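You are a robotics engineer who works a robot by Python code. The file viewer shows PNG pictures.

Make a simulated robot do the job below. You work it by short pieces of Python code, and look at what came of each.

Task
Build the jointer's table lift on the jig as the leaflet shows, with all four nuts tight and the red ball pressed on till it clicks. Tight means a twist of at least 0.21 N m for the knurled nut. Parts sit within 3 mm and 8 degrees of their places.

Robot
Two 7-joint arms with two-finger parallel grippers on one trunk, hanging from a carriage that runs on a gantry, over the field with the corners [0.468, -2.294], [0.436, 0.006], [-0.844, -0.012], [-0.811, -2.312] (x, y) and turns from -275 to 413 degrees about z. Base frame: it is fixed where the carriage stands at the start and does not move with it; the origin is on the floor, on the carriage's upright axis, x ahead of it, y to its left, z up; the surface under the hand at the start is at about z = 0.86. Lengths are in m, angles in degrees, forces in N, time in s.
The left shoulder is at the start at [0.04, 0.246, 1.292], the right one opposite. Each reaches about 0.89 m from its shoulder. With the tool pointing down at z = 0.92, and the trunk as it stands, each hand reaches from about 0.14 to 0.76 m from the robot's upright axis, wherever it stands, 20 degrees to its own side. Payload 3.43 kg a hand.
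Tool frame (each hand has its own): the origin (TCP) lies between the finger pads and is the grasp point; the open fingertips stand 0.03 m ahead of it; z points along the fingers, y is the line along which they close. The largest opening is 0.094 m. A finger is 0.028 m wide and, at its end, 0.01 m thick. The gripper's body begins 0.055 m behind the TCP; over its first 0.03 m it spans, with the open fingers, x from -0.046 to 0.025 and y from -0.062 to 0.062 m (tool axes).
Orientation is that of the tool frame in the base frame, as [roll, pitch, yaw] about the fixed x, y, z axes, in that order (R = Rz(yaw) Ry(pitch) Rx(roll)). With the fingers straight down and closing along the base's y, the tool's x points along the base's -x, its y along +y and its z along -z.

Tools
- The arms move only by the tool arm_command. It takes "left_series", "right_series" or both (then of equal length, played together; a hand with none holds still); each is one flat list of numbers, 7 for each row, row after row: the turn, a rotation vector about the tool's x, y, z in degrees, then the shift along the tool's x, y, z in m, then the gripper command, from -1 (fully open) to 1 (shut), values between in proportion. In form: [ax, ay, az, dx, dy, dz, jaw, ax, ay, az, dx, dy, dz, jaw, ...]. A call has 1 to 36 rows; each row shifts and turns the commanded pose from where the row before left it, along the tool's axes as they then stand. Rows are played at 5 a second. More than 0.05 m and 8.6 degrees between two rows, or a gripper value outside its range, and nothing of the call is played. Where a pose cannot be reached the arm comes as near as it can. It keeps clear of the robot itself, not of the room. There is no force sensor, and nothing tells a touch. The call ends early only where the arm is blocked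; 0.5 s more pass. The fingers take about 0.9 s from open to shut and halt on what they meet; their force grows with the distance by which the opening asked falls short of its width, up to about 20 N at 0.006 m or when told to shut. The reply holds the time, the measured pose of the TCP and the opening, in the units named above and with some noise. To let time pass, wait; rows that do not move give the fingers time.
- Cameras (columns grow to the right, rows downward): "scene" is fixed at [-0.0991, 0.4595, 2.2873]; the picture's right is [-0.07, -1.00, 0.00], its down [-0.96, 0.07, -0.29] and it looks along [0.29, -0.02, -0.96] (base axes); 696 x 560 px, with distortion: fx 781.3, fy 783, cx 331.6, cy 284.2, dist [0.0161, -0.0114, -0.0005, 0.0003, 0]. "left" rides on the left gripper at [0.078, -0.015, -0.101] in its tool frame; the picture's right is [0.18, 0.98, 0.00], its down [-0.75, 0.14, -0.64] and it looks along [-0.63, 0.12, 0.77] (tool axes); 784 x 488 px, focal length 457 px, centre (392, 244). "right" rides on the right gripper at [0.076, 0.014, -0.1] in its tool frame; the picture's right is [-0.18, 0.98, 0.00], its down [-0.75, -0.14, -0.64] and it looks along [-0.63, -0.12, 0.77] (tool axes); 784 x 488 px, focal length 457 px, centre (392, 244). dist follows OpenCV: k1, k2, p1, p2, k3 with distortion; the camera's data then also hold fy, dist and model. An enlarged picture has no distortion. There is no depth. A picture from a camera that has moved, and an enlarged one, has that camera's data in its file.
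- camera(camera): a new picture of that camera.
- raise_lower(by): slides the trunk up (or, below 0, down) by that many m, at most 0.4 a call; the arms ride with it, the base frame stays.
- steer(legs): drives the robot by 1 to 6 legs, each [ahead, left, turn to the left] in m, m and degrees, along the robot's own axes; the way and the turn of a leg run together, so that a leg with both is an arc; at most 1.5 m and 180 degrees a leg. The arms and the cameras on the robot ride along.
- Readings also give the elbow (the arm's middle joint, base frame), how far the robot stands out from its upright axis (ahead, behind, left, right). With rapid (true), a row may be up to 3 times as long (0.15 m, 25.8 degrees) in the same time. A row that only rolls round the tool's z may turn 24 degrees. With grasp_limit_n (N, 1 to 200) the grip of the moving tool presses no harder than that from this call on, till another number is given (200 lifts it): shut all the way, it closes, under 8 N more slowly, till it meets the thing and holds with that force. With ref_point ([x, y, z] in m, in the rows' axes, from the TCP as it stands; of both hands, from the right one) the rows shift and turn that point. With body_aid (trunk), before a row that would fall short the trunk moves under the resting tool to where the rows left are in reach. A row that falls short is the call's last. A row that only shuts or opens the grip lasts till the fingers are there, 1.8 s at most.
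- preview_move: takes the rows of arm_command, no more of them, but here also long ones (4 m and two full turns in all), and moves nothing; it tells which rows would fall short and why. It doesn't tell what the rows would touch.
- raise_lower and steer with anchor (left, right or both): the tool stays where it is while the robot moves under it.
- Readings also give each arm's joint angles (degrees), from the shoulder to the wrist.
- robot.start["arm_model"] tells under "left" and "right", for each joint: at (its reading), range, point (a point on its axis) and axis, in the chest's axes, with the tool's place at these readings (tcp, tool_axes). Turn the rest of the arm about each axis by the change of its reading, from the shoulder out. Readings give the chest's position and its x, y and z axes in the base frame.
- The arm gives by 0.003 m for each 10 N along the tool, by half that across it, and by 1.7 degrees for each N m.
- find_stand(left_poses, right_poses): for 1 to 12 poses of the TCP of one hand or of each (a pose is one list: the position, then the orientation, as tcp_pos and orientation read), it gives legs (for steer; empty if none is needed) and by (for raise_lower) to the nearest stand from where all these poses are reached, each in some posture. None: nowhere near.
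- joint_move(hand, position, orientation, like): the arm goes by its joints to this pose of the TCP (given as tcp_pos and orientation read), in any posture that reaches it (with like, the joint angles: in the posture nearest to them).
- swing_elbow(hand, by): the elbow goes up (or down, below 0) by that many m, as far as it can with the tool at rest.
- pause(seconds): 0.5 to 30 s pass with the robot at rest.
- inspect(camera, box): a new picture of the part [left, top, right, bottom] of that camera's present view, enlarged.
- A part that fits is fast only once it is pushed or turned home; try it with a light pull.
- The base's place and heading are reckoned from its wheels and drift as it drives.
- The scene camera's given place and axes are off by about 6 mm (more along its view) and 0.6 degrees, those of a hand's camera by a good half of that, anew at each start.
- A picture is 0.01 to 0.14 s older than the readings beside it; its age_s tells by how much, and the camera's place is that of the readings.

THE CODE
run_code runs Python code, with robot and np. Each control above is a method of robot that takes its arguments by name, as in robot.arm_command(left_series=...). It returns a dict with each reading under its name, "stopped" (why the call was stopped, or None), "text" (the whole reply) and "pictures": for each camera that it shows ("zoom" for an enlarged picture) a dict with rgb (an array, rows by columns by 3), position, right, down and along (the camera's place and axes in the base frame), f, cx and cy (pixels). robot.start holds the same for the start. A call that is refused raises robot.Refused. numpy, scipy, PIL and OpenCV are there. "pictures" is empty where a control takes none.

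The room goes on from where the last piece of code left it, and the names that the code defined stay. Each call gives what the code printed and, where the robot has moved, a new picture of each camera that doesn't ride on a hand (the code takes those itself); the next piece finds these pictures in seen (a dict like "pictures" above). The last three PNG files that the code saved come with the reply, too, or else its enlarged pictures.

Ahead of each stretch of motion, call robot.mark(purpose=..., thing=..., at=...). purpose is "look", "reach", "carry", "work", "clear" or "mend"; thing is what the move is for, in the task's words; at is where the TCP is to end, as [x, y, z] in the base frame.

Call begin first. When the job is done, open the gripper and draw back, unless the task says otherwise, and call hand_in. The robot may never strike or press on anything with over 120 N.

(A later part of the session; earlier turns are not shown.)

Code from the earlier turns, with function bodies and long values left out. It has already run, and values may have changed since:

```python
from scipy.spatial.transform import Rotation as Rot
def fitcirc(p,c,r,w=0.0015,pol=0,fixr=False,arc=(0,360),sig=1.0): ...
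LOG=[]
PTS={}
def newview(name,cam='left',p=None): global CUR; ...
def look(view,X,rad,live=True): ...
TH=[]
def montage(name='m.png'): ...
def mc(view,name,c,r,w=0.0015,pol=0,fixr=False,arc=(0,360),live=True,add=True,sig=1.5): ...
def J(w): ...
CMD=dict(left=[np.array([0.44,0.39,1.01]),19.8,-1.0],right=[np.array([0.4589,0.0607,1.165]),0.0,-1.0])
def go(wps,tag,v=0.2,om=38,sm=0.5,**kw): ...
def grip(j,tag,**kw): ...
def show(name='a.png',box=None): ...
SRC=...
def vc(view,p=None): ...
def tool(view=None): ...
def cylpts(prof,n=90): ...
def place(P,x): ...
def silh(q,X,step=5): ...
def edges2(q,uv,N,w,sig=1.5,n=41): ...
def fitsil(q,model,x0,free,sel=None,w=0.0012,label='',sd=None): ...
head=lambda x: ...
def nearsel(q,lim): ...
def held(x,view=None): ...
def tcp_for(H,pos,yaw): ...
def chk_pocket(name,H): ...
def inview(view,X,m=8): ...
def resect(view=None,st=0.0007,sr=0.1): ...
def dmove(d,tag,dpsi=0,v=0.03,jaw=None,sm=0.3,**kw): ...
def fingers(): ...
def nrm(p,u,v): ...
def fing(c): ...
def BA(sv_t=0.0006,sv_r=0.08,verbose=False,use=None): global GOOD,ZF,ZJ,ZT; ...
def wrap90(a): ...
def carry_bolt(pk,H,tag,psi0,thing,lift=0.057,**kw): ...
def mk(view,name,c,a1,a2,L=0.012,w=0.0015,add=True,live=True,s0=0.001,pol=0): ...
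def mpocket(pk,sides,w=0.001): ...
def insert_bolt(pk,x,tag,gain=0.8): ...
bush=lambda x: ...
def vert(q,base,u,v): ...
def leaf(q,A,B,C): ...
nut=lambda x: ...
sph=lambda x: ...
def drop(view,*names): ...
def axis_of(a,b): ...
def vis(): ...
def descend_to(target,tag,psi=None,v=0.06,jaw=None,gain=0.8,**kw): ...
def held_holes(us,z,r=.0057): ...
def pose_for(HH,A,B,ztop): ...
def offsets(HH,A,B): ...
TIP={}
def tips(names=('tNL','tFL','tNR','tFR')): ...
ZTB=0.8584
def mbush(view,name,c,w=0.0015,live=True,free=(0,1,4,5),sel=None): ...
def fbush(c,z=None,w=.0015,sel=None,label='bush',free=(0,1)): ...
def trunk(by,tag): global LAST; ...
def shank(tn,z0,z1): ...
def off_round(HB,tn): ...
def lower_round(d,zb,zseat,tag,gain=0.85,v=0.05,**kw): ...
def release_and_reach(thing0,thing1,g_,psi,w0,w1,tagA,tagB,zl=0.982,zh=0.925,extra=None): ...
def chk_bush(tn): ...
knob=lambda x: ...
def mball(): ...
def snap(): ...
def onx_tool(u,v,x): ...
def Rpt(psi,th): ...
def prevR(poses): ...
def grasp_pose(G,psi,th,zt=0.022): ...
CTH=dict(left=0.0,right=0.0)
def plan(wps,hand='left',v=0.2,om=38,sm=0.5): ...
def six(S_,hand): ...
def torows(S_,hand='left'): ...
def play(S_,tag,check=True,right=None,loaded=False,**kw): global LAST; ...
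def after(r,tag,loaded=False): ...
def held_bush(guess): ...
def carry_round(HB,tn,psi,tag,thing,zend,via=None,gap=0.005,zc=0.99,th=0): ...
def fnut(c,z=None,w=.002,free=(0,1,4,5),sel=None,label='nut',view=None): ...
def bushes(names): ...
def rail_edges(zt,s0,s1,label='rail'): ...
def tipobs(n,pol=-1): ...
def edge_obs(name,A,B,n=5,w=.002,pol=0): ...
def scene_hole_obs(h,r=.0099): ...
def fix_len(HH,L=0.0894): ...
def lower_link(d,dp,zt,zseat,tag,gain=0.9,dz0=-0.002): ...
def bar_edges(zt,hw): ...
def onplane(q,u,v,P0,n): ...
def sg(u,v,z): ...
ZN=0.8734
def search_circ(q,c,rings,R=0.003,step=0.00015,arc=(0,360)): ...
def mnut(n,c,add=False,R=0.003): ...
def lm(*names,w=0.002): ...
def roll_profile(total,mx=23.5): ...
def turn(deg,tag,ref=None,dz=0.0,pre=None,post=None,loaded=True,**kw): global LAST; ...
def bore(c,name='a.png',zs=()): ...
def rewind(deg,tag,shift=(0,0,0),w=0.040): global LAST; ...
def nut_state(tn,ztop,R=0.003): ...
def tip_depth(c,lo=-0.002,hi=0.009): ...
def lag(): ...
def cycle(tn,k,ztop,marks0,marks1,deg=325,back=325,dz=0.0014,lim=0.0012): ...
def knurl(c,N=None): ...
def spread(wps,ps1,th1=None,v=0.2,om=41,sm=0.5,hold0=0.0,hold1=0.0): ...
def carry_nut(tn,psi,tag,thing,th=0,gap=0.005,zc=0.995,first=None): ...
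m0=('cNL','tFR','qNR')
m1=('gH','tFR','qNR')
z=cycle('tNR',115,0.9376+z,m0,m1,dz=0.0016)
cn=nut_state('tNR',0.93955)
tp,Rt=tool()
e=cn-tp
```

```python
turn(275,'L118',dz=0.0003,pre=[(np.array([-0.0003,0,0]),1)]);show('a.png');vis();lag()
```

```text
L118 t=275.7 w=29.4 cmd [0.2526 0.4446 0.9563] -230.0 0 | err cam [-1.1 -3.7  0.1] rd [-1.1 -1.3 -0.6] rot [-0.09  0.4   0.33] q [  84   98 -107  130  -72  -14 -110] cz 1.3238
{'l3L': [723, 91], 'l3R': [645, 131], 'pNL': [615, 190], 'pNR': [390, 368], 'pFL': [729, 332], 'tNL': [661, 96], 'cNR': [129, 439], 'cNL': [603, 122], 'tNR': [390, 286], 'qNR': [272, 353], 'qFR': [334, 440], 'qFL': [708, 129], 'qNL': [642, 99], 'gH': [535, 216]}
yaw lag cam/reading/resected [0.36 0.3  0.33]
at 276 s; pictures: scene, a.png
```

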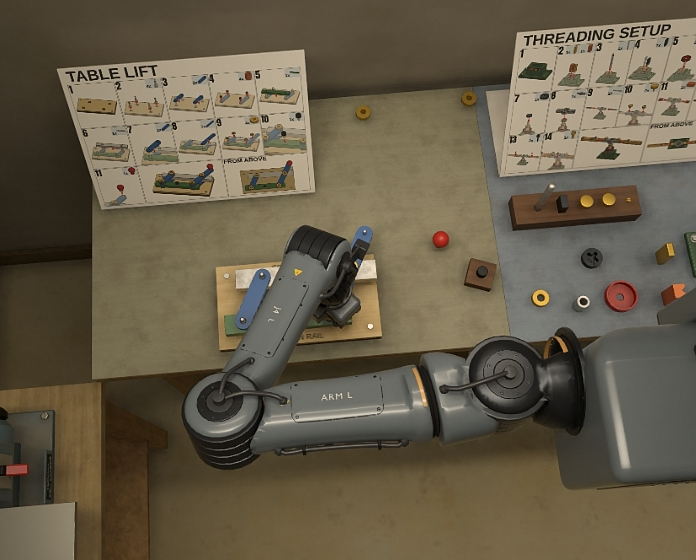

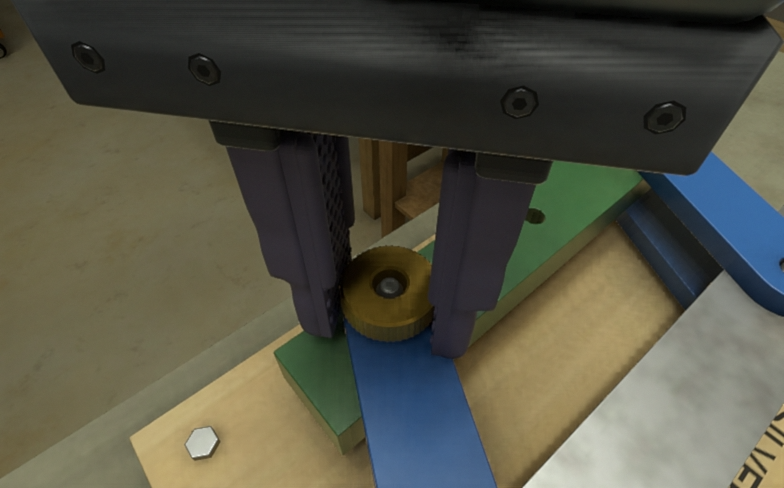

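```python
TH.clear();lm('cNR','qNR','gH');cn=nut_state('tNR',0.9389);tip_depth(cn);lag();montage()
print([ (l['tag'],np.round(Rot.from_matrix(SRC[l['tag']]['cam'][1]@SRC[l['tag']]['cmd'][1].T).as_rotvec(degrees=True)[2],2),np.round(Rot.from_matrix(SRC[l['tag']]['rd'][1]@SRC[l['tag']]['cmd'][1].T).as_rotvec(degrees=True)[2],2),round(l['w']*1e3,1),int(l['q'][6])) for l in LOG[-30:]])
```

```text
L118 cNR [0.2117 0.3529 0.88  ] res [0.007 0.004]
L118 qNR [0.2341 0.4068 0.9139] res [0.03  0.036]
L118 gH [0.2488 0.522  0.9139] d 9.50 res 0.043 n 67
resect L118 {'cNR': 0.1, 'qNR': 0.2, 'gH': 0.2} shift [ 0.44 -0.24  0.31] rot [ 0.01 -0.02 -0.01] | tool-cmd [-0.63 -2.73  0.04] dpsi 0.33 tilt [-0.38 -0.08]
L118 nut [0.251  0.4432 0.9389] res 0.023 n 71
nut top by the bolt axis 0.9392, sideways 0.01 mm; at 0.9389 in tool [-1.58 -0.16 17.48]
tip depth 1.35 mm
yaw lag cam/reading/resected [0.36 0.3  0.33]
[('L89', np.float64(-0.0), np.float64(0.1), 43.5, 117), ('L90', np.float64(0.22), np.float64(0.2), 28.6, 117), ('L91', np.float64(0.02), np.float64(0.0), 28.6, 164), ('L92', np.float64(-0.02), np.float64(0.0), 28.6, 163), ('L93', np.float64(0.36), np.float64(0.3), 28.6, -161), ('L94', np.float64(0.29), np.float64(0.3), 40.3, 163), ('L95', np.float64(0.04), np.float64(-0.0), 28.7, -162), ('L96', np.float64(0.3), np.float64(0.3), 39.5, 162), ('L97', np.float64(-0.19), np.float64(-0.2), 28.8, -162), ('L98', np.float64(0.22), np.float64(0.2), 39.8, 162), ('L99', np.float64(-0.01), np.float64(-0.1), 29.2, -162), ('L100', np.float64(0.21), np.float64(0.2), 40.1, 162), ('L101', np.float64(0.08), np.float64(-0.0), 29.1, 12), ('L102', np.float64(0.24), np.float64(0.2), 29.5, -57), ('L103', np.float64(0.53), np.float64(0.6), 29.6, -115), ('L104', np.float64(0.12), np.float64(0.1), 44.2, -116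), ('L105', np.float64(-0.09), np.float64(0.0), 44.2, 13), ('L106', np.float64(0.04), np.float64(0.1), 44.2, 18), ('L107', np.float64(0.05), np.float64(0.1), 29.3, 18), ('L108', np.float64(-0.01), np.float64(0.0), 29.3, 166), ('L109', np.float64(-0.1), np.float64(-0.1), 29.1, 165), ('L110', np.float64(0.18), np.float64(0.3), 28.9, -159), ('L111', np.float64(0.09), np.float64(0.1), 40.3, 165), ('L112', np.float64(0.05), np.float64(0.1), 28.9, -159), ('L113', np.float64(0.32), np.float64(0.4), 40.0, 165), ('L114', np.float64(-0.03), np.float64(-0.0), 28.4, -159), ('L115', np.float64(0.4), np.float64(0.5), 39.3, 166), ('L116', np.float64(0.26), np.float64(0.2), 28.3, -159), ('L117', np.float64(0.51), np.float64(0.4), 40.5, 165), ('L118', np.float64(0.36), np.float64(0.3), 29.4, -109)]
at 276 s; pictures: m.png
```

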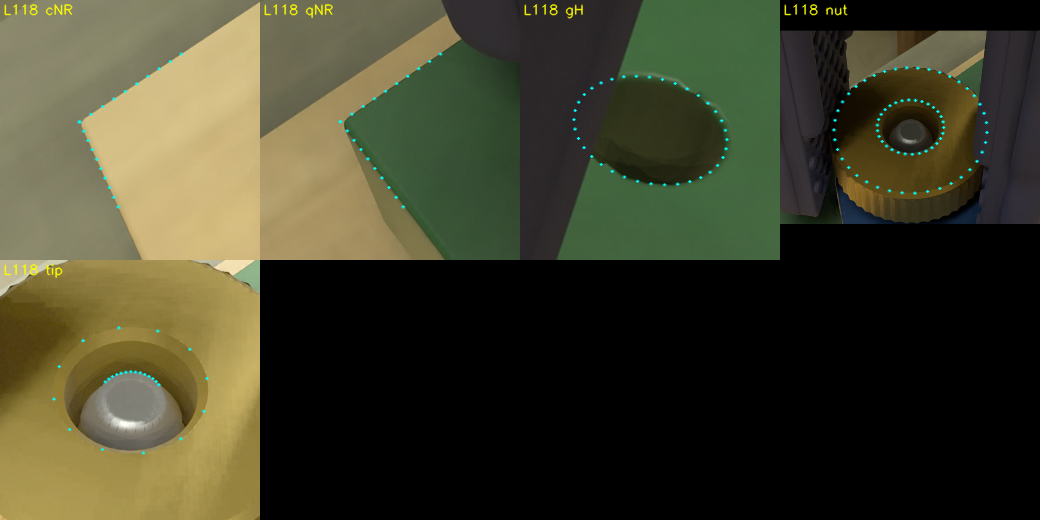

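```python
def springback(tag,marks,thing,w=0.044):
    a=CUR;R0=tool()[1];robot.mark(purpose='clear',thing=thing,at=[float(x) for x in CMD['left'][0]])
    grip(J(w),tag);TH.clear();lm(*marks);R1=tool()[1]
    y=lambda A,B:Rot.from_matrix(A@B.T).as_rotvec(degrees=True)[2]
    sb=[y(SRC[a][k][1],SRC[tag][k][1]) for k in('cam','rd')]+[y(R0,R1)]
    print('spring-back cam/reading/resected',np.round(sb,2),'-> N m',np.round(np.array(sb)/1.7,2));return sb
ph0=knurl(cn,46)
springback('L119',('cNR','qNR'),'second knurled nut');cn=nut_state('tNR',0.9389);tip_depth(cn);knurl(cn,46);montage();show('a.png')
```

```text
teeth 46 phase 0.34 deg amp 0.129 mm
L119 t=276.4 w=44.2 cmd [0.2526 0.4446 0.9563] -230.0 0 | err cam [-0.  -2.4  0.8] rd [-0.7 -0.3  0.3] rot [-0.08  0.2   0.28] q [  84   98 -107  130  -72  -14 -110] cz 1.3238
L119 cNR [0.2113 0.3534 0.88  ] res [0.007 0.006]
L119 qNR [0.2337 0.4075 0.9139] res [0.031 0.03 ]
resect L119 {'cNR': 0.2, 'qNR': 0.4} shift [ 0.44 -0.76 -0.38] rot [0.04 0.02 0.01] | tool-cmd [ 0.16 -1.94 -0.03] dpsi 0.23 tilt [-0.14 -0.11]
spring-back cam/reading/resected [0.1 0.  0.1] -> N m [0.06 0.   0.06]
L119 nut [0.2508 0.4431 0.9389] res 0.026 n 67
nut top by the bolt axis 0.9393, sideways 0.11 mm; at 0.9389 in tool [-1.63  1.14 17.41]
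tip depth 1.35 mm
teeth 46 phase 0.14 deg amp 0.127 mm
at 276 s; pictures: scene, m.png, a.png
```

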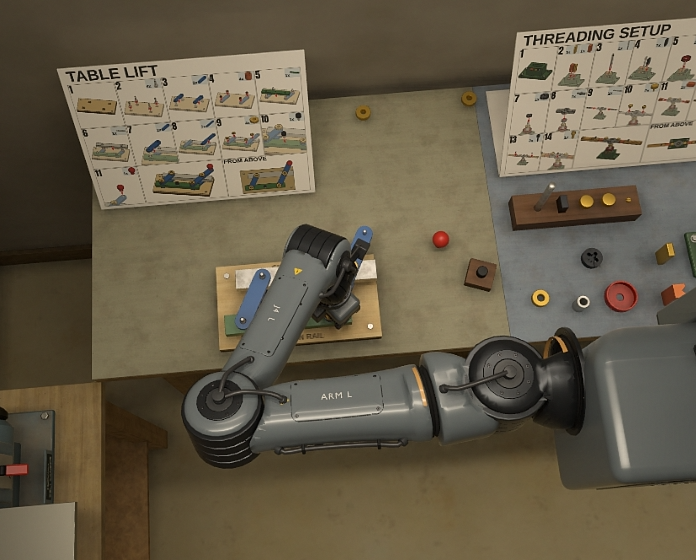

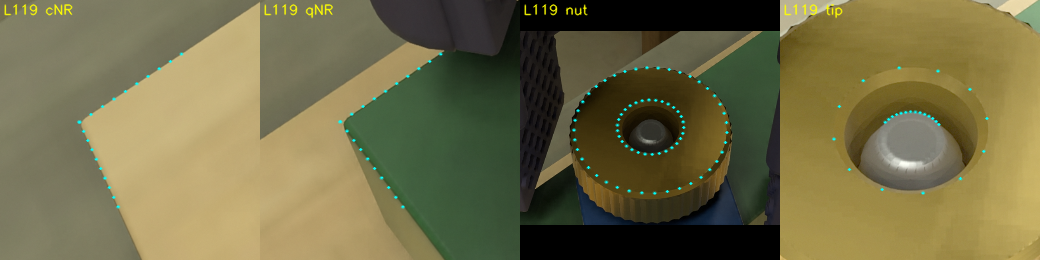

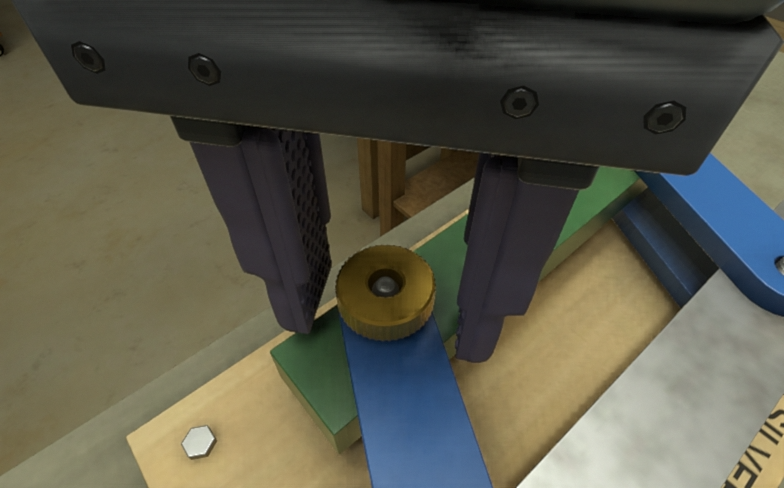

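```python
_rp=roll_profile
def turn2(A,tag,dz=0.0,pre=None):
    "clockwise roll by the given steps"
    global roll_profile
    roll_profile=lambda deg:np.array(A,float)
    try: return turn(float(sum(A)),tag,dz=dz,pre=pre)
    finally: roll_profile=_rp
robot.mark(purpose='work',thing='second knurled nut',at=[float(x) for x in CMD['left'][0]])
turn2([7,10,9,7,5,3,2],'L120',pre=[(np.array([-0.0005,0.0003,0]),1)]);TH.clear();vis();lag();show('a.png')
```

```text
L120 t=278.8 w=28.8 cmd [0.2521 0.4449 0.9563] -273.0 0 | err cam [-1.  -2.2 -0.3] rd [-0.9 -0.  -0.2] rot [0.06 0.11 0.76] q [  84   98 -107  130  -72  -14 -152] cz 1.3247
{'pinT': [738, 89], 'lkM': [688, 55], 'l1R': [578, 69], 'l1L': [590, 20], 'l2R': [483, 42], 'l3L': [423, 25], 'l3R': [399, 77], 'pNL': [422, 130], 'pNR': [387, 372], 'pFL': [560, 185], 'cFL': [606, 100], 'tFL': [597, 92], 'tNL': [427, 39], 'cNL': [371, 83], 'tNR': [388, 290], 'tFR': [706, 471], 'uC': [700, 180], 'rFL': [603, 84], 'rNL': [539, 79], 'qNR': [314, 431], 'qFR': [434, 450], 'qFL': [458, 53], 'qNL': [399, 50], 'gH': [409, 175]}
yaw lag cam/reading/resected [0.73 0.8  0.76]
at 279 s; pictures: scene, a.png
```

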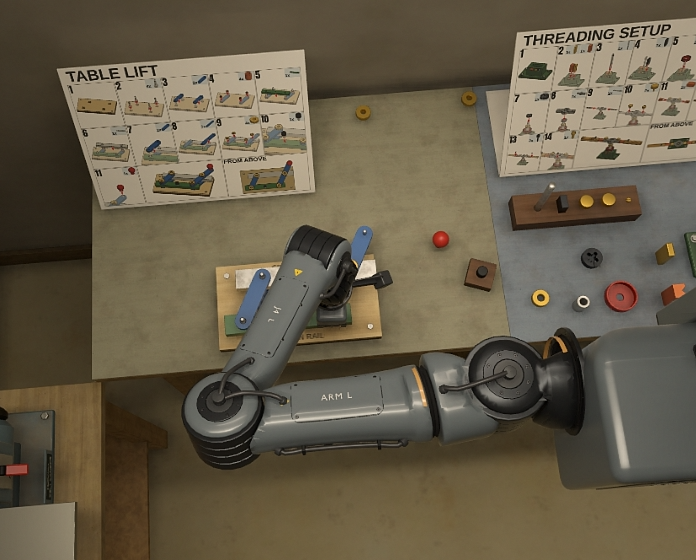

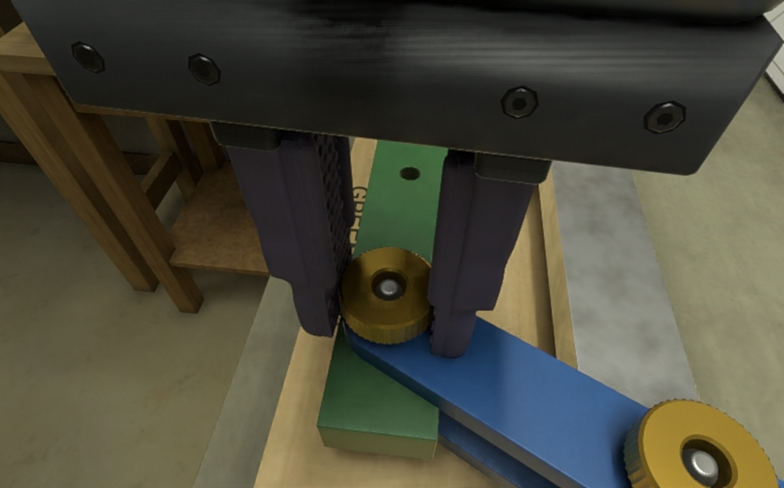

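```python
TH.clear();lm('gH','qNR');cn=nut_state('tNR',0.9389);tip_depth(cn);knurl(cn,46);lag()
springback('L121',('gH','qNR'),'second knurled nut');cn=nut_state('tNR',0.9389);tip_depth(cn);knurl(cn,46);montage()
```

```text
L120 gH [0.2493 0.5233 0.9139] d 9.50 res 0.030 n 90
L120 qNR [0.2348 0.4084 0.9139] res [0.035 0.033]
resect L120 {'gH': 0.6, 'qNR': 0.9} shift [-0.17 -1.84  0.6 ] rot [0.03 0.   0.02] | tool-cmd [-1.14 -3.    0.3 ] dpsi 0.75 tilt [-0.12  0.04]
L120 nut [0.2511 0.443  0.9389] res 0.025 n 64
nut top by the bolt axis 0.9388, sideways 0.05 mm; at 0.9389 in tool [-1.07 -0.09 17.74]
tip depth 1.35 mm
teeth 46 phase 2.95 deg amp 0.127 mm
yaw lag cam/reading/resected [0.73 0.8  0.75]
L121 t=279.5 w=43.8 cmd [0.2521 0.4449 0.9563] -273.0 0 | err cam [-1.9 -2.   0. ] rd [-0.9 -0.  -0.3] rot [0.11 0.08 0.23] q [  84   98 -107  130  -72  -14 -153] cz 1.3246
L121 gH [0.2493 0.5239 0.9139] d 9.50 res 0.033 n 90
L121 qNR [0.2347 0.4088 0.9139] res [0.031 0.034]
resect L121 {'gH': 0.5, 'qNR': 0.9} shift [-0.09 -2.12  0.44] rot [ 0.04  0.02 -0.01] | tool-cmd [-1.23 -3.01  0.26] dpsi 0.21 tilt [-0.06  0.05]
spring-back cam/reading/resected [0.46 0.6  0.54] -> N m [0.27 0.35 0.32]
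L121 nut [0.2511 0.443  0.9389] res 0.019 n 52
nut top by the bolt axis 0.9388, sideways 0.09 mm; at 0.9389 in tool [-1.06 -0.12 17.7 ]
tip depth 1.30 mm
teeth 46 phase 2.46 deg amp 0.128 mm
at 280 s; pictures: scene, m.png
```

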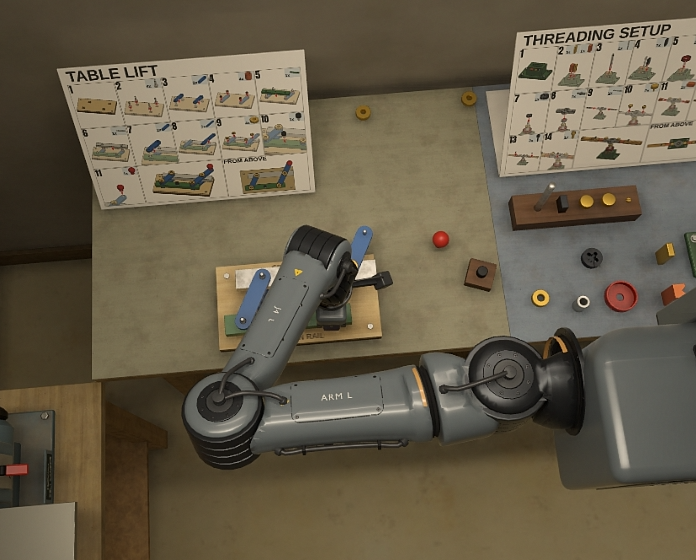

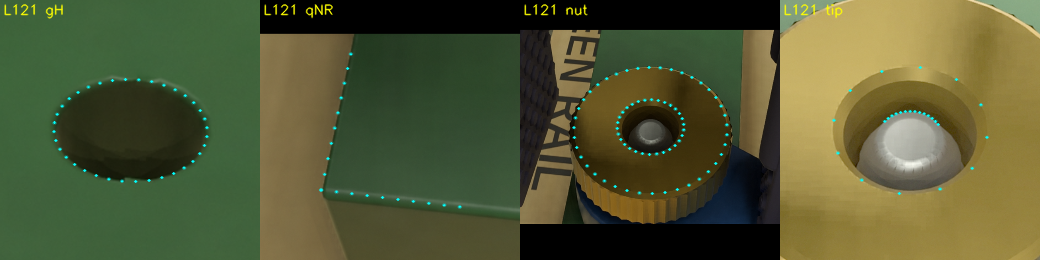

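```python
TH.clear();print(PTS['n1'],PTS['n4'])
for n in('n1','n4'):
    q=look('S',PTS[n],.022);x=fitsil(q,nut,np.r_[PTS[n][:2],ZTB,0,0],[0,1],label=n) if False else None
    c=mc('S',n,PTS[n].copy(),.0062,.001,0,True,add=False);print(n,np.round((c-PTS[n])*1e3,2))
T1={k:v.copy() for k,v in TIP.items()};tips(('tNL','tFL'))
for k in('tNL','tFL'):print(k,np.round((TIP[k]-T1[k])*1e3,2))
montage()
def nut_grasp(c,psi,th,clear=0.002,xt=0.002):
    R=Rpt(psi,th);G=np.r_[c[:2],ZN-0.005];s,co=abs(np.sin(np.radians(th))),np.cos(np.radians(th))
    zt=0.029-(0.010-clear-(0.014-xt)*s)/co;p=G-R@[xt,0,zt]
    print('zt %.4f'%zt,'corners z',[round(float((p+R@[x,0,.029])[2]-ZTB)*1e3,1) for x in(-.014,.014)]);return p,R
pG,RG=nut_grasp(PTS['n1'],-25,-18);pH=pG-RG[:,2]*0.037;print(pG,pH,RG)
c=CMD['left'][0]
W=spread([(c+[0,0,0.035],None,0.07),(np.r_[c[:2]+(pH-c)[:2]*0.15,0.997],None,0.12),(np.r_[c[:2]+(pH-c)[:2]*0.55,0.995],None,0.12),(pH-RG[:,2]*0.03,None,0.12),(pH,None,0.06)],-25,-18,hold0=0.0,hold1=0.3)
S_=plan(W,'left',0.2,41,0.5);print(len(S_));print(np.round(S_,3))
rows=torows(six(S_,'left'))
print(robot.preview_move(left_series=np.r_[rows,[[0,0,0,0,0,0.04,J(.044)]]].ravel().tolist())['text'])
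```

```text
[0.678  0.3489 0.8724] [0.693  0.1318 0.8724]
S n1 [0.678  0.349  0.8724] d 12.40 res 0.108 n 61
n1 [-0.04  0.03  0.  ]
S n4 [0.693  0.1319 0.8724] d 12.40 res 0.118 n 52
n4 [-0.04  0.06  0.  ]
S tNL [0.248  0.603  0.9376] d 4.40 res 0.073 n 90
S tFL [0.3294 0.5642 0.9376] d 4.50 res 0.075 n 90
tNL [0.02 0.16 0.  ]
tFL [-0.02  0.01  0.  ]
zt 0.0245 corners z [10.7, 2.0]
[0.6729 0.3513 0.8923] [0.6625 0.3562 0.9275] [[-0.8619  0.4226  0.2801]
 [ 0.4019  0.9063 -0.1306]
 [-0.309   0.     -0.9511]]
33
[[   0.252    0.445    0.957 -272.246    0.064   -0.055]
 [   0.252    0.445    0.964 -266.861    0.064   -0.446]
 [   0.252    0.445    0.974 -258.791    0.064   -1.031]
 [   0.252    0.445    0.983 -250.647    0.064   -1.622]
 [   0.257    0.444    0.991 -242.503    0.064   -2.214]
 [   0.272    0.441    0.993 -234.358    0.064   -2.805]
 [   0.289    0.437    0.995 -226.214    0.064   -3.396]
 [   0.305    0.433    0.996 -218.07     0.064   -3.987]
 [   0.322    0.43     0.997 -209.926    0.064   -4.578]
 [   0.338    0.426    0.997 -201.782    0.064   -5.169]
 [   0.355    0.423    0.996 -193.638    0.064   -5.76 ]
 [   0.372    0.419    0.996 -185.494    0.064   -6.351]
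 [   0.388    0.415    0.996 -177.35     0.064   -6.942]
 [   0.405    0.412    0.996 -169.205    0.064   -7.533]
 [   0.421    0.408    0.996 -161.061    0.064   -8.125]
 [   0.438    0.405    0.995 -152.917    0.064   -8.716]
 [   0.455    0.401    0.995 -144.773    0.064   -9.307]
 [   0.471    0.398    0.995 -136.629    0.064   -9.898]
 [   0.488    0.394    0.993 -128.485    0.064  -10.489]
 [   0.504    0.391    0.989 -120.341    0.064  -11.08 ]
 [   0.52     0.387    0.986 -112.197    0.064  -11.671]
 [   0.536    0.384    0.982 -104.052    0.064  -12.262]
 [   0.553    0.381    0.978  -95.908    0.064  -12.853]
 [   0.569    0.377    0.975  -87.764    0.064  -13.445]
 [   0.585    0.374    0.971  -79.62     0.064  -14.036]
 [   0.602    0.371    0.968  -71.476    0.064  -14.627]
 [   0.618    0.368    0.964  -63.332    0.064  -15.218]
 [   0.634    0.364    0.96   -55.188    0.064  -15.809]
 [   0.649    0.361    0.956  -47.056    0.064  -16.399]
 [   0.657    0.359    0.947  -38.995    0.064  -16.984]
 [   0.66     0.357    0.936  -31.046    0.064  -17.561]
 [   0.662    0.356    0.929  -25.742    0.064  -17.946]
 [   0.663    0.356    0.927  -25.       0.064  -18.   ]]
every row is in reach
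at 280 s; pictures: scene, m.png
```

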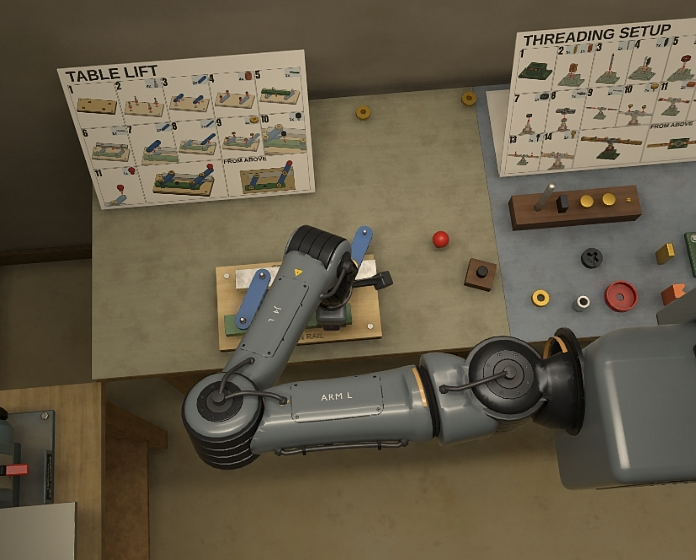

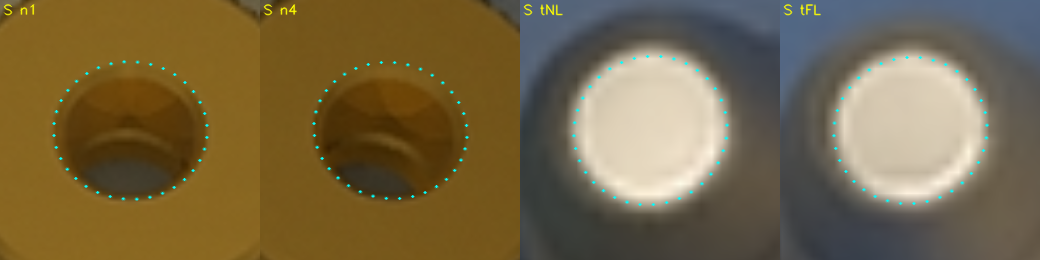

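```python
robot.mark(purpose='reach',thing='third knurled nut',at=[float(x) for x in pG])
go(W,'L122',om=41);show('a.png');vis()
```

```text
L122 t=286.5 w=43.8 cmd [0.6625 0.3562 0.9275] -25.0 -18 | err cam [ 0.2  2.  -1.3] rd [ 0.1  1.2 -0.2] rot [0.14 0.1  0.44] q [ 76  39 -92  54 -58   0  80] cz 1.3271
{'uD': [225, 409], 'n2': [578, 358], 'n1': [392, 349], 'n3': [717, 338]}
at 286 s; pictures: scene, a.png
```

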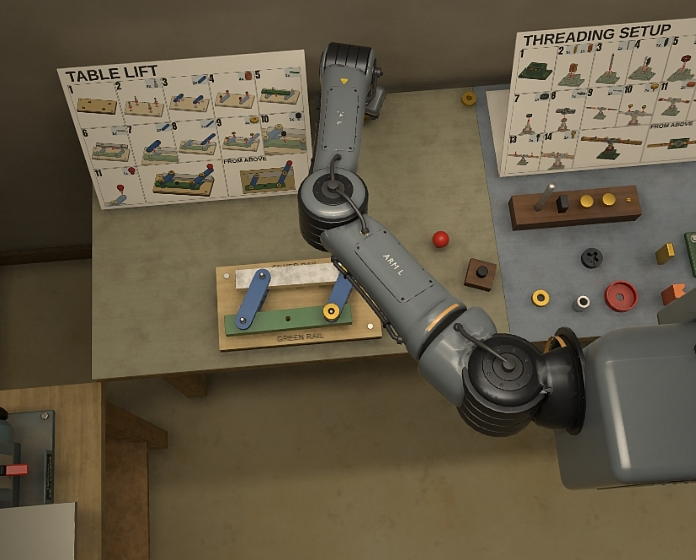

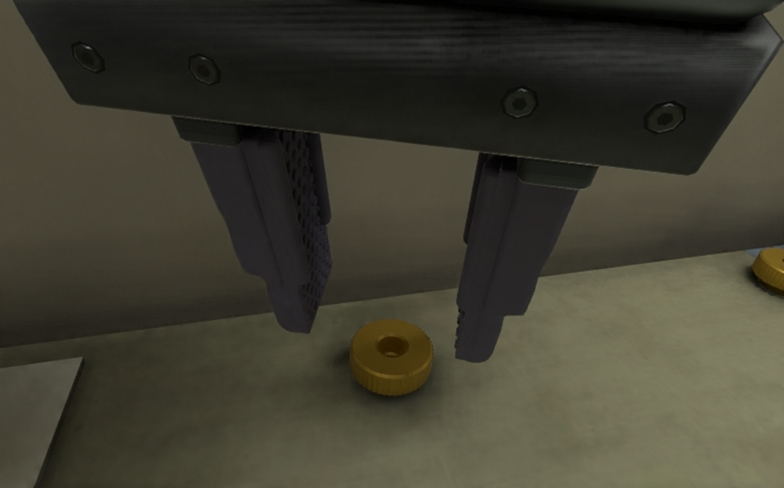

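```python
TH.clear()
cs=mc('S','n4',np.r_[PTS['n4'][:2],ZN],.0062,.001,0,True,add=False);PTS['n4']=cs.copy()
# n1 re-projected from the scene ray to the nut's true top height
qs=vc('S');dd=PTS['n1']-qs['position'];PTS['n1']=qs['position']+dd*(ZN-qs['position'][2])/dd[2];print(PTS['n1'])
c1=mnut('n1',PTS['n1'],False);q=look(CUR,c1,.018);print(fitcirc(q,c1,.00622,.0003,0,False,sig=1.5))
T1={k:v.copy() for k,v in TIP.items()};tips(('tNL','tFL','tNR'))
for k in TIP:print(k,np.round((TIP[k]-T1[k])*1e3,2))
g=mc('S','gH',PTS['gH'].copy(),.0048,.0012,0,add=False)
montage();print(tool()[0]-CMD['left'][0])
```

```text
S n4 [0.6924 0.1321 0.8734] d 12.40 res 0.116 n 55
[0.6775 0.349  0.8734]
L122 n1 [0.6788 0.3487 0.8734] res 0.027 n 82
(array([0.6788, 0.3487, 0.8734]), np.float64(0.006206668209070079), 2.330687225725282e-05, 78)
S tNL [0.248  0.603  0.9376] d 4.45 res 0.069 n 90
S tFL [0.3294 0.5642 0.9376] d 4.48 res 0.077 n 90
S tNR [0.2509 0.4433 0.9376] d 4.56 res 0.066 n 90
tNL [ 0.   -0.02  0.  ]
tFL [ 0.01 -0.    0.  ]
tNR [-0.23  0.21  0.  ]
tFR [0. 0. 0.]
S gH [0.2492 0.5223 0.9139] d 9.82 res 0.061 n 90
[ 0.0001  0.0013 -0.0006]
at 286 s; pictures: m.png
```

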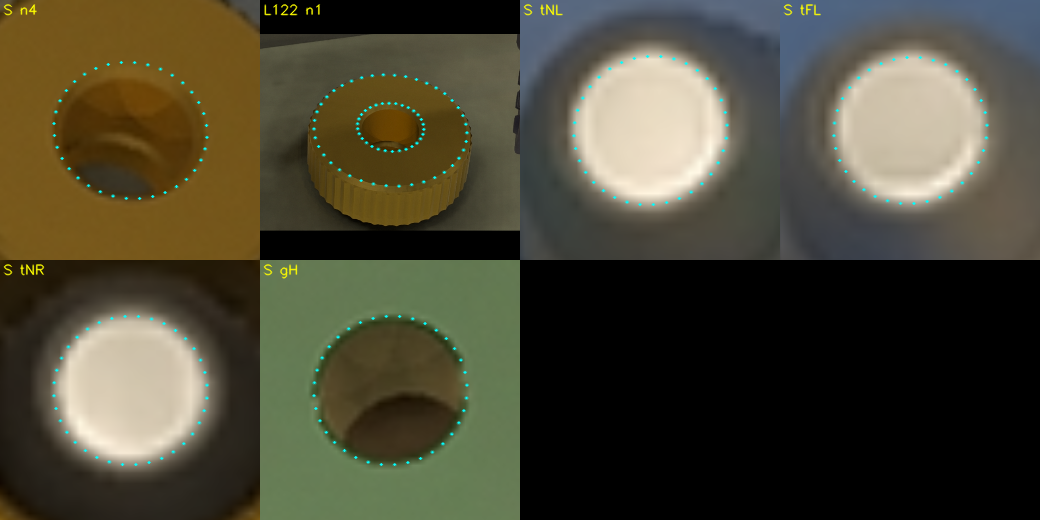

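```python
PTS['gH']=g.copy()
for k in TIP:PTS[k]=TIP[k].copy()
pG,RG=nut_grasp((c1+PTS['n1'])/2*0+c1,-25,-18,clear=0.0024)
descend_to(pG-[0.0004,0,0],'L123',gain=.7)
TH.clear();c1=mnut('n1',c1,False);q=look(CUR,c1,.018);print(fitcirc(q,c1,.00622,.0003,0,False,sig=1.5));tp,Rt=tool();print('knurl centre in tool',np.round(Rt.T@(c1-[0,0,.005]-tp)*1e3,2),tp);show('a.png');montage()
```

```text
zt 0.0249 corners z [11.1, 2.4]
L123 t=287.6 w=43.8 cmd [0.6731 0.3503 0.8927] -25.0 -18 | err cam [-1.7  2.   0.3] rd [-1.6  1.4  0.6] rot [0.15 0.26 0.31] q [ 73  33 -92  44 -54   3  77] cz 1.3272
L123 n1 [0.6783 0.3493 0.8734] res 0.024 n 78
(array([0.6783, 0.3493, 0.8734]), np.float64(0.006207193609165299), 2.0127471368652436e-05, 87)
knurl centre in tool [ 0.91  0.59 25.62] [0.6718 0.3517 0.8931]
at 288 s; pictures: scene, a.png, m.png
```

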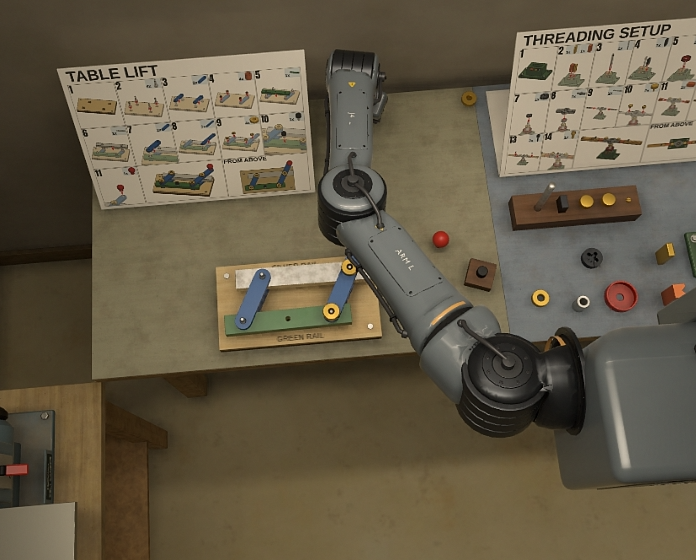

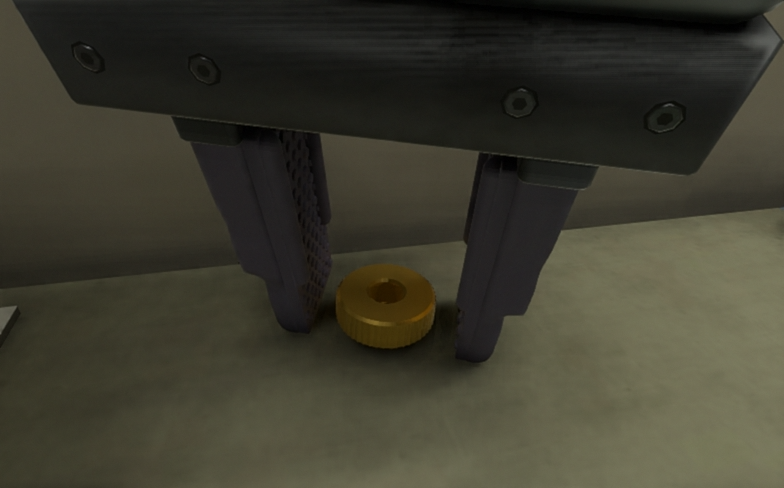

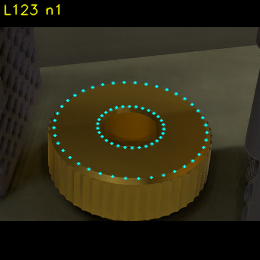

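```python
grip(1,'L124')
TH.clear();tp,Rt=tool();cn=mnut('nut',c1);q=look(CUR,cn,.018);print(fitcirc(q,cn,.00622,.0003,0,False,sig=1.5))
HN=Rt.T@(cn-tp);HB=Rt.T@(cn-[0,0,.015]-tp);HA=Rt.T@np.array([0,0,1.]);print('HN',np.round(HN*1e3,2),'HB',np.round(HB*1e3,2),HA)
show('a.png',[310,220,470,380]);montage()
```

```text
L124 t=288.7 w=28.9 cmd [0.6731 0.3503 0.8927] -25.0 -18 | err cam [-1.3  1.7  0.6] rd [-1.4  1.1  0.7] rot [0.01 0.11 0.17] q [ 73  34 -92  45 -54   3  77] cz 1.3271
L124 nut [0.6784 0.3484 0.8734] res 0.026 n 83
(array([0.6783, 0.3484, 0.8734]), np.float64(0.006227227779262012), 1.816210415079558e-05, 84)
HN [-0.57 -0.07 21.01] HB [ 4.05 -0.07 35.28] [-0.3076 -0.0005 -0.9515]
at 289 s; pictures: scene, a.png, m.png
```

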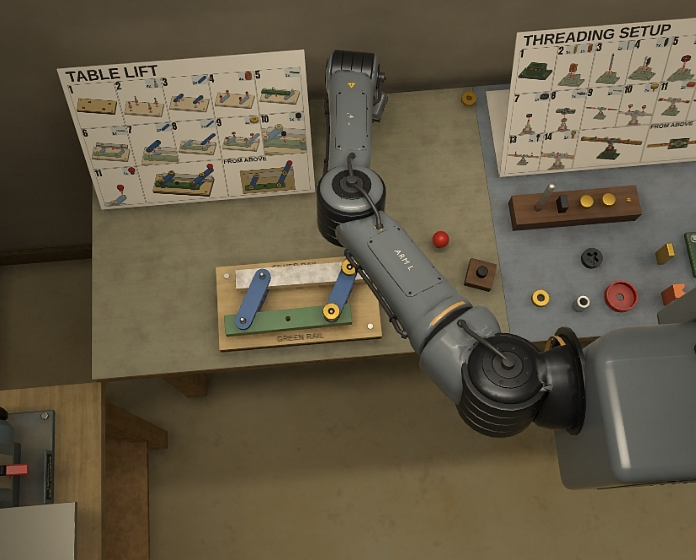

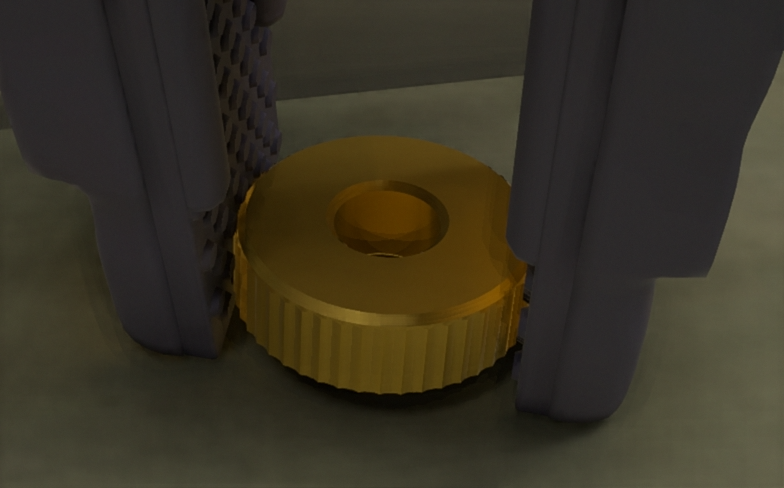

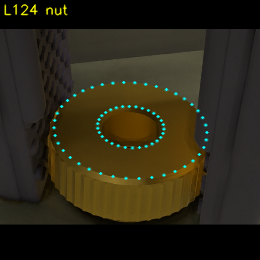

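```python
c=CMD['left'][0]
W=carry_nut('tNL',55,'L125','third knurled nut',th=-18,first=c-RG[:,2]*0.035)
S_=plan(W,'left',0.2,41,0.5);print(len(S_));print(np.round(S_,3))
def chain(S0,poses):
    "rows for S0 and then long rows through poses (pos,psi,th,jaw)"
    A=six(S0,'left');B=np.array([np.r_[p,ps,j,th] for p,ps,th,j in poses]);return torows(np.r_[A,B])
B0=np.r_[TIP['tNL'][:2],0.929]
P=[(B0-Rpt(ps,-18)@HB,ps,-18,1) for ps in(55,30,10)]+[(np.r_[B0[:2],.962],ps,0,1) for ps in(75,0,-80,-160,-250)]
print(robot.preview_move(left_series=chain(S_,P).ravel().tolist())['text'])
```

```text
21
[[  0.673   0.351   0.894 -24.859   1.    -18.   ]
 [  0.669   0.352   0.906 -23.862   1.    -18.   ]
 [  0.662   0.356   0.923 -21.98    1.    -18.   ]
 [  0.643   0.367   0.941 -18.028   1.    -18.   ]
 [  0.618   0.382   0.958 -13.069   1.    -18.   ]
 [  0.593   0.396   0.976  -8.092   1.    -18.   ]
 [  0.567   0.411   0.991  -3.116   1.    -18.   ]
 [  0.538   0.428   0.995   1.861   1.    -18.   ]
 [  0.509   0.445   0.995   6.838   1.    -18.   ]
 [  0.479   0.462   0.995  11.814   1.    -18.   ]
 [  0.45    0.479   0.995  16.791   1.    -18.   ]
 [  0.42    0.496   0.995  21.768   1.    -18.   ]
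 [  0.391   0.513   0.995  26.745   1.    -18.   ]
 [  0.361   0.53    0.995  31.721   1.    -18.   ]
 [  0.331   0.547   0.995  36.698   1.    -18.   ]
 [  0.302   0.564   0.995  41.675   1.    -18.   ]
 [  0.272   0.581   0.995  46.647   1.    -18.   ]
 [  0.249   0.594   0.993  50.985   1.    -18.   ]
 [  0.244   0.597   0.985  53.481   1.    -18.   ]
 [  0.244   0.597   0.978  54.813   1.    -18.   ]
 [  0.244   0.597   0.977  55.      1.    -18.   ]]
every row is in reach
at 289 s; pictures: scene
```

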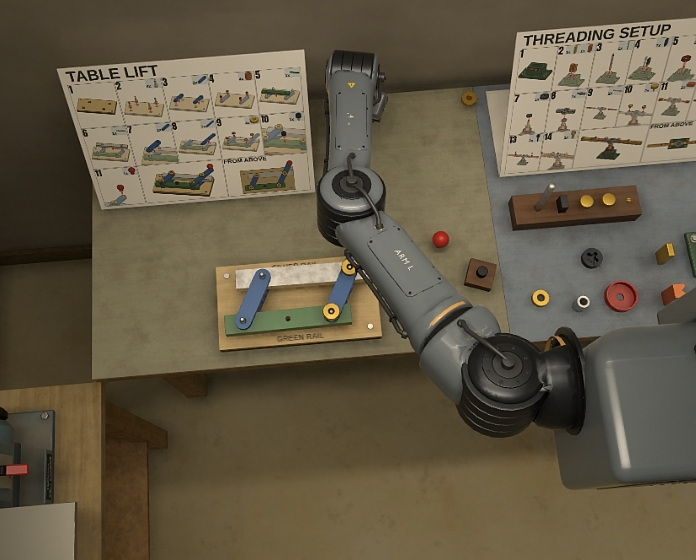

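```python
go(W,'L125',om=41);show('a.png');vis()
```

```text
L125 t=293.2 w=28.8 cmd [0.2439 0.5972 0.9774] 55.0 -18 | err cam [-1.7 -2.1 -0.4] rd [-3.4 -0.8  0.2] rot [ 0.05 -0.02  0.02] q [ 68 113 -95 122 -55 -21 150] cz 1.3236
{'pinT': [608, 245], 'lkM': [530, 217], 'l1R': [461, 261], 'lkE': [463, 176], 'l1L': [426, 202], 'l2L': [315, 200], 'l2R': [345, 257], 'l3L': [260, 253], 'l3R': [277, 345], 'pNL': [382, 440], 'pFL': [601, 450], 'cFL': [531, 297], 'tFL': [654, 348], 'tNL': [389, 335], 'cNL': [254, 380], 'uC': [669, 359], 'rFL': [571, 302], 'rNL': [509, 321], 'qFL': [389, 314], 'qNL': [310, 337]}
at 293 s; pictures: scene, a.png
```

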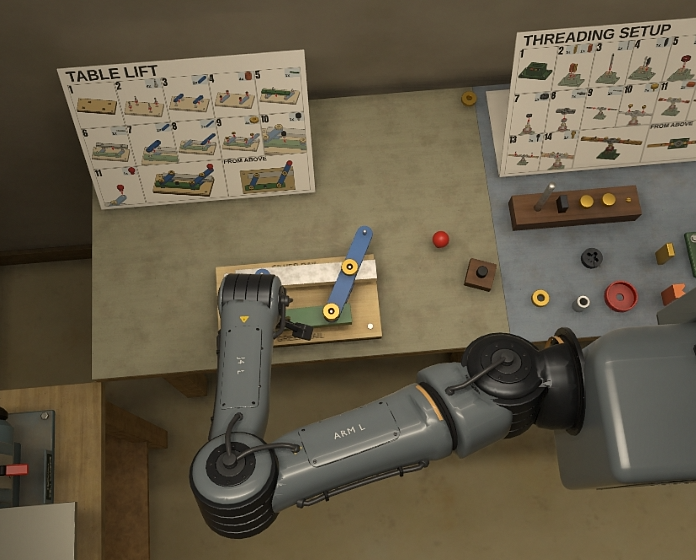

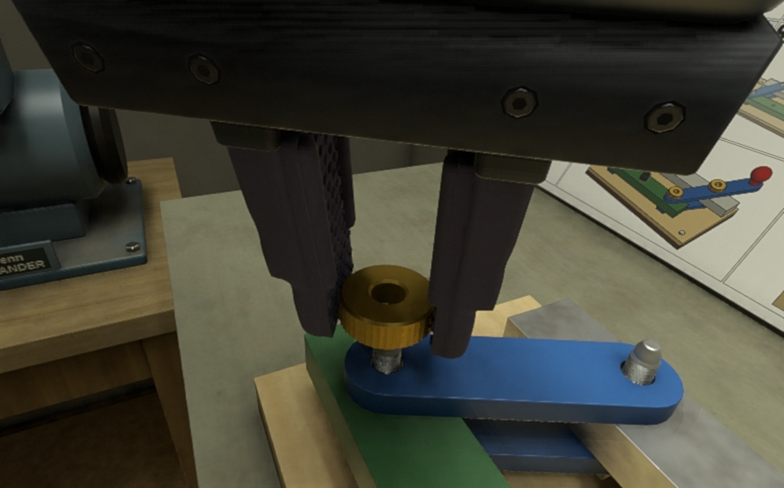

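```python
TH.clear();lm('cNL','cFL','tFL','rFL');d,zb=off_round(HB,'tNL');print(zb)
tp,Rt=tool();cn=mnut('nut',tp+Rt@HN);print(np.round(Rt.T@(cn-tp)*1e3,2),'axis',Rt@HA);montage();show('a.png',[310,240,470,400])
```

```text
L125 cNL [0.2078 0.6538 0.88  ] res [0.014 0.014]
L125 cFL [0.368  0.6563 0.88  ] res [0.01 0.01]
L125 tFL [0.61 1.42 0.  ] 70
L125 rFL [0.3487 0.6162 0.9139] res [0.015 0.011]
resect L125 {'cNL': 0.3, 'cFL': 1.1, 'tFL': 0.1, 'rFL': 4.4} shift [ 0.01 -1.07 -0.31] rot [ 0.02 -0.01  0.08] | tool-cmd [-2.04 -2.28 -0.41] dpsi -0.05 tilt [10.12 14.55]
offset [ 2.07  2.25 -4.59]
0.9421924864304565
L125 nut [0.2459 0.6006 0.9572] res 0.024 n 66
[-0.5  -0.07 20.99] axis [ 0.0004 -0.0024  1.    ]
at 293 s; pictures: m.png, a.png
```

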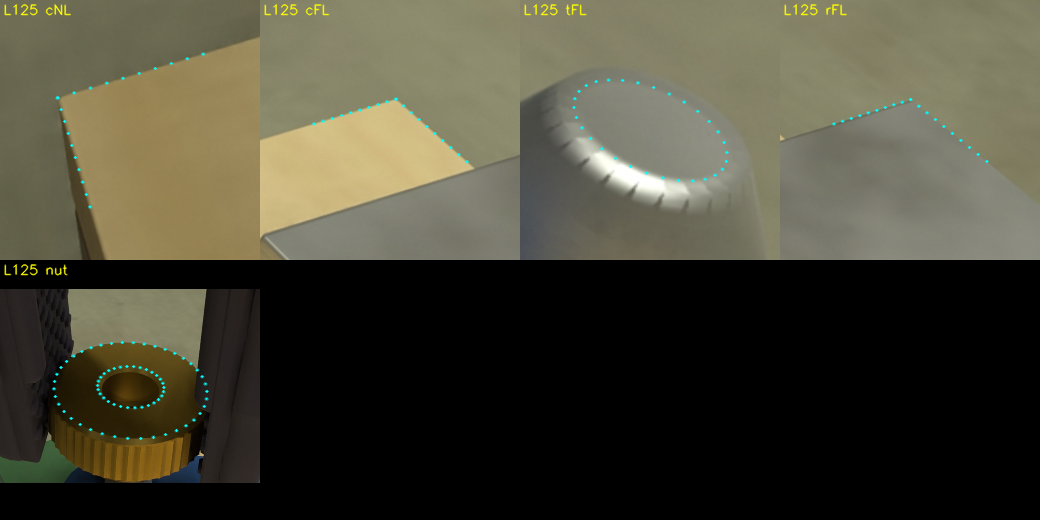

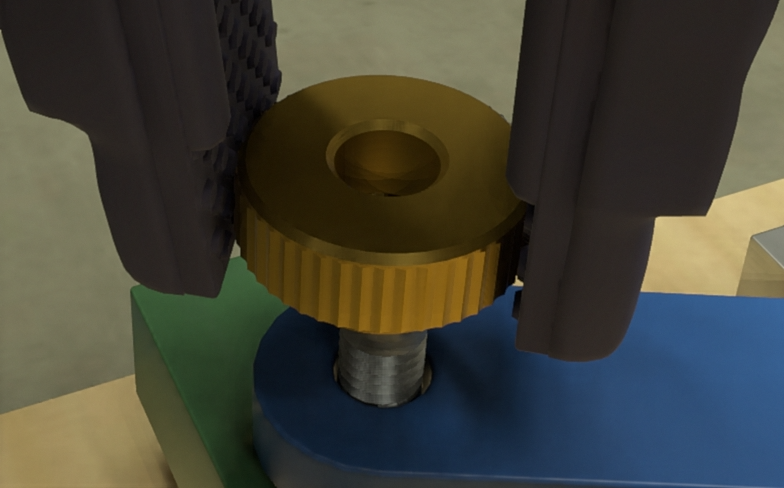

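```python
lower_round(d,zb,0.9287,'L126',gain=0.88,v=0.025)
TH.clear();lm('cNL','cFL','tFL');tp,Rt=tool();cn=nut_state('tNL',0.945);print(cn-TIP['tNL'],'HN now',np.round(Rt.T@(cn-tp)*1e3,2));montage();show('a.png',[310,240,470,400])
```

```text
L126 t=294.3 w=28.9 cmd [0.2457 0.5992 0.9639] 55.0 -18 | err cam [-1.3 -1.   1.5] rd [-1.6 -0.1  1.3] rot [ 0.15  0.08 -0.07] q [ 67 112 -96 120 -52 -22 149] cz 1.3237
bottom at [0.2483 0.6045 0.9305]
L126 cNL [0.2077 0.6542 0.88  ] res [0.012 0.015]
L126 cFL [0.368  0.6563 0.88  ] res [0.013 0.013]
L126 tFL [0.77 1.29 0.  ] 72
resect L126 {'cNL': 0.4, 'cFL': 0.7, 'tFL': 0.1} shift [-0.08 -0.9  -0.66] rot [-0.01 -0.03 -0.04] | tool-cmd [-1.48 -1.49  0.77] dpsi -0.11 tilt [10.14 14.63]
L126 nut [0.2482 0.6032 0.945 ] res 0.024 n 68
nut top by the bolt axis 0.9452, sideways 0.04 mm; at 0.9450 in tool [-0.31 -0.1  20.81]
[0.0002 0.0003 0.0074] HN now [-0.31 -0.1  20.81]
at 294 s; pictures: scene, m.png, a.png
```

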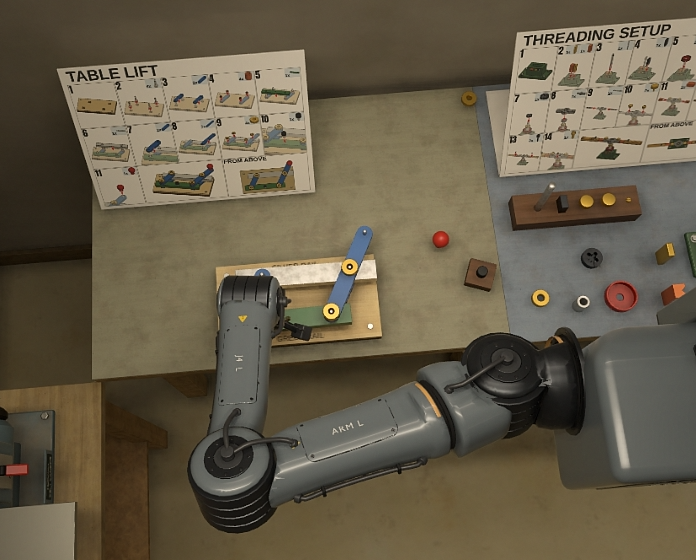

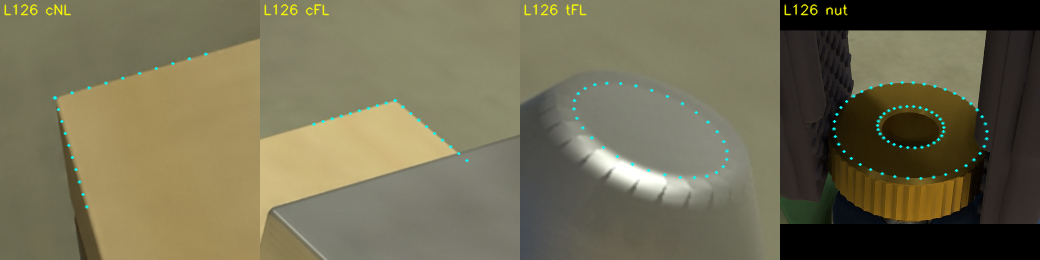

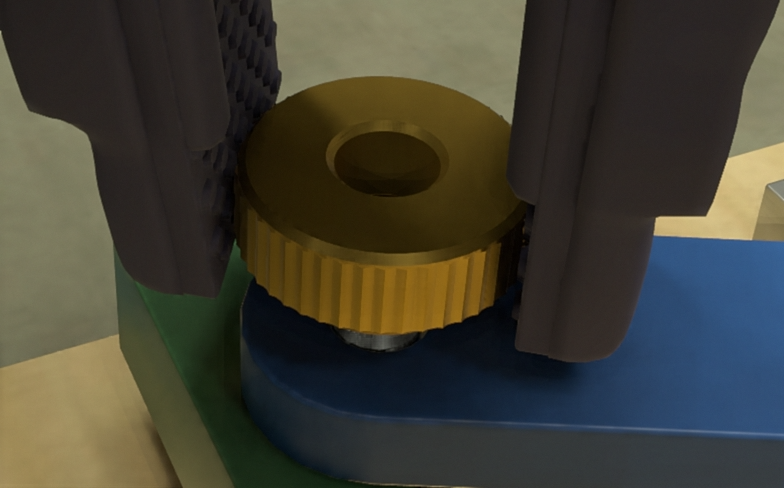

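```python
def lean_turn(deg,tag,dz=0.0003):
    p,ps,j=CMD['left'];th=CTH['left'];B=p+Rpt(ps,th)@HB
    S_=plan([(None,ps-deg,None)],'left',0.2,41,0.4)
    for r_ in S_:r_[:3]=B-[0,0,dz*(ps-r_[3])/deg]-Rpt(r_[3],th)@HB
    return play(S_,tag,loaded=True)
robot.mark(purpose='work',thing='third knurled nut',at=[float(TIP['tNL'][0]),float(TIP['tNL'][1]),0.9565])
lean_turn(50,'L127');show('a.png');vis()
```

```text
L127 t=296.1 w=28.8 cmd [0.2428 0.6044 0.9636] 5.0 -18 | err cam [-0.9 -0.5  1. ] rd [-1.2 -1.7  0.8] rot [-0.25 -0.2   0.17] q [ 65 117 -99 115 -39  -3  91] cz 1.3264
{'gL': [760, 224], 'pinT': [359, 179], 'lkM': [275, 183], 'l1R': [259, 248], 'lkE': [172, 170], 'l1L': [162, 210], 'l2R': [133, 308], 'l3R': [161, 444], 'pNL': [379, 426], 'pFL': [496, 316], 'cFL': [353, 244], 'tFL': [521, 216], 'tNL': [389, 311], 'uC': [459, 239], 'uD': [663, 157], 'n1': [722, 158], 'rFL': [416, 223], 'rNL': [400, 259], 'qFL': [312, 311], 'qNL': [272, 382], 'gH': [635, 424]}
at 296 s; pictures: scene, a.png
```

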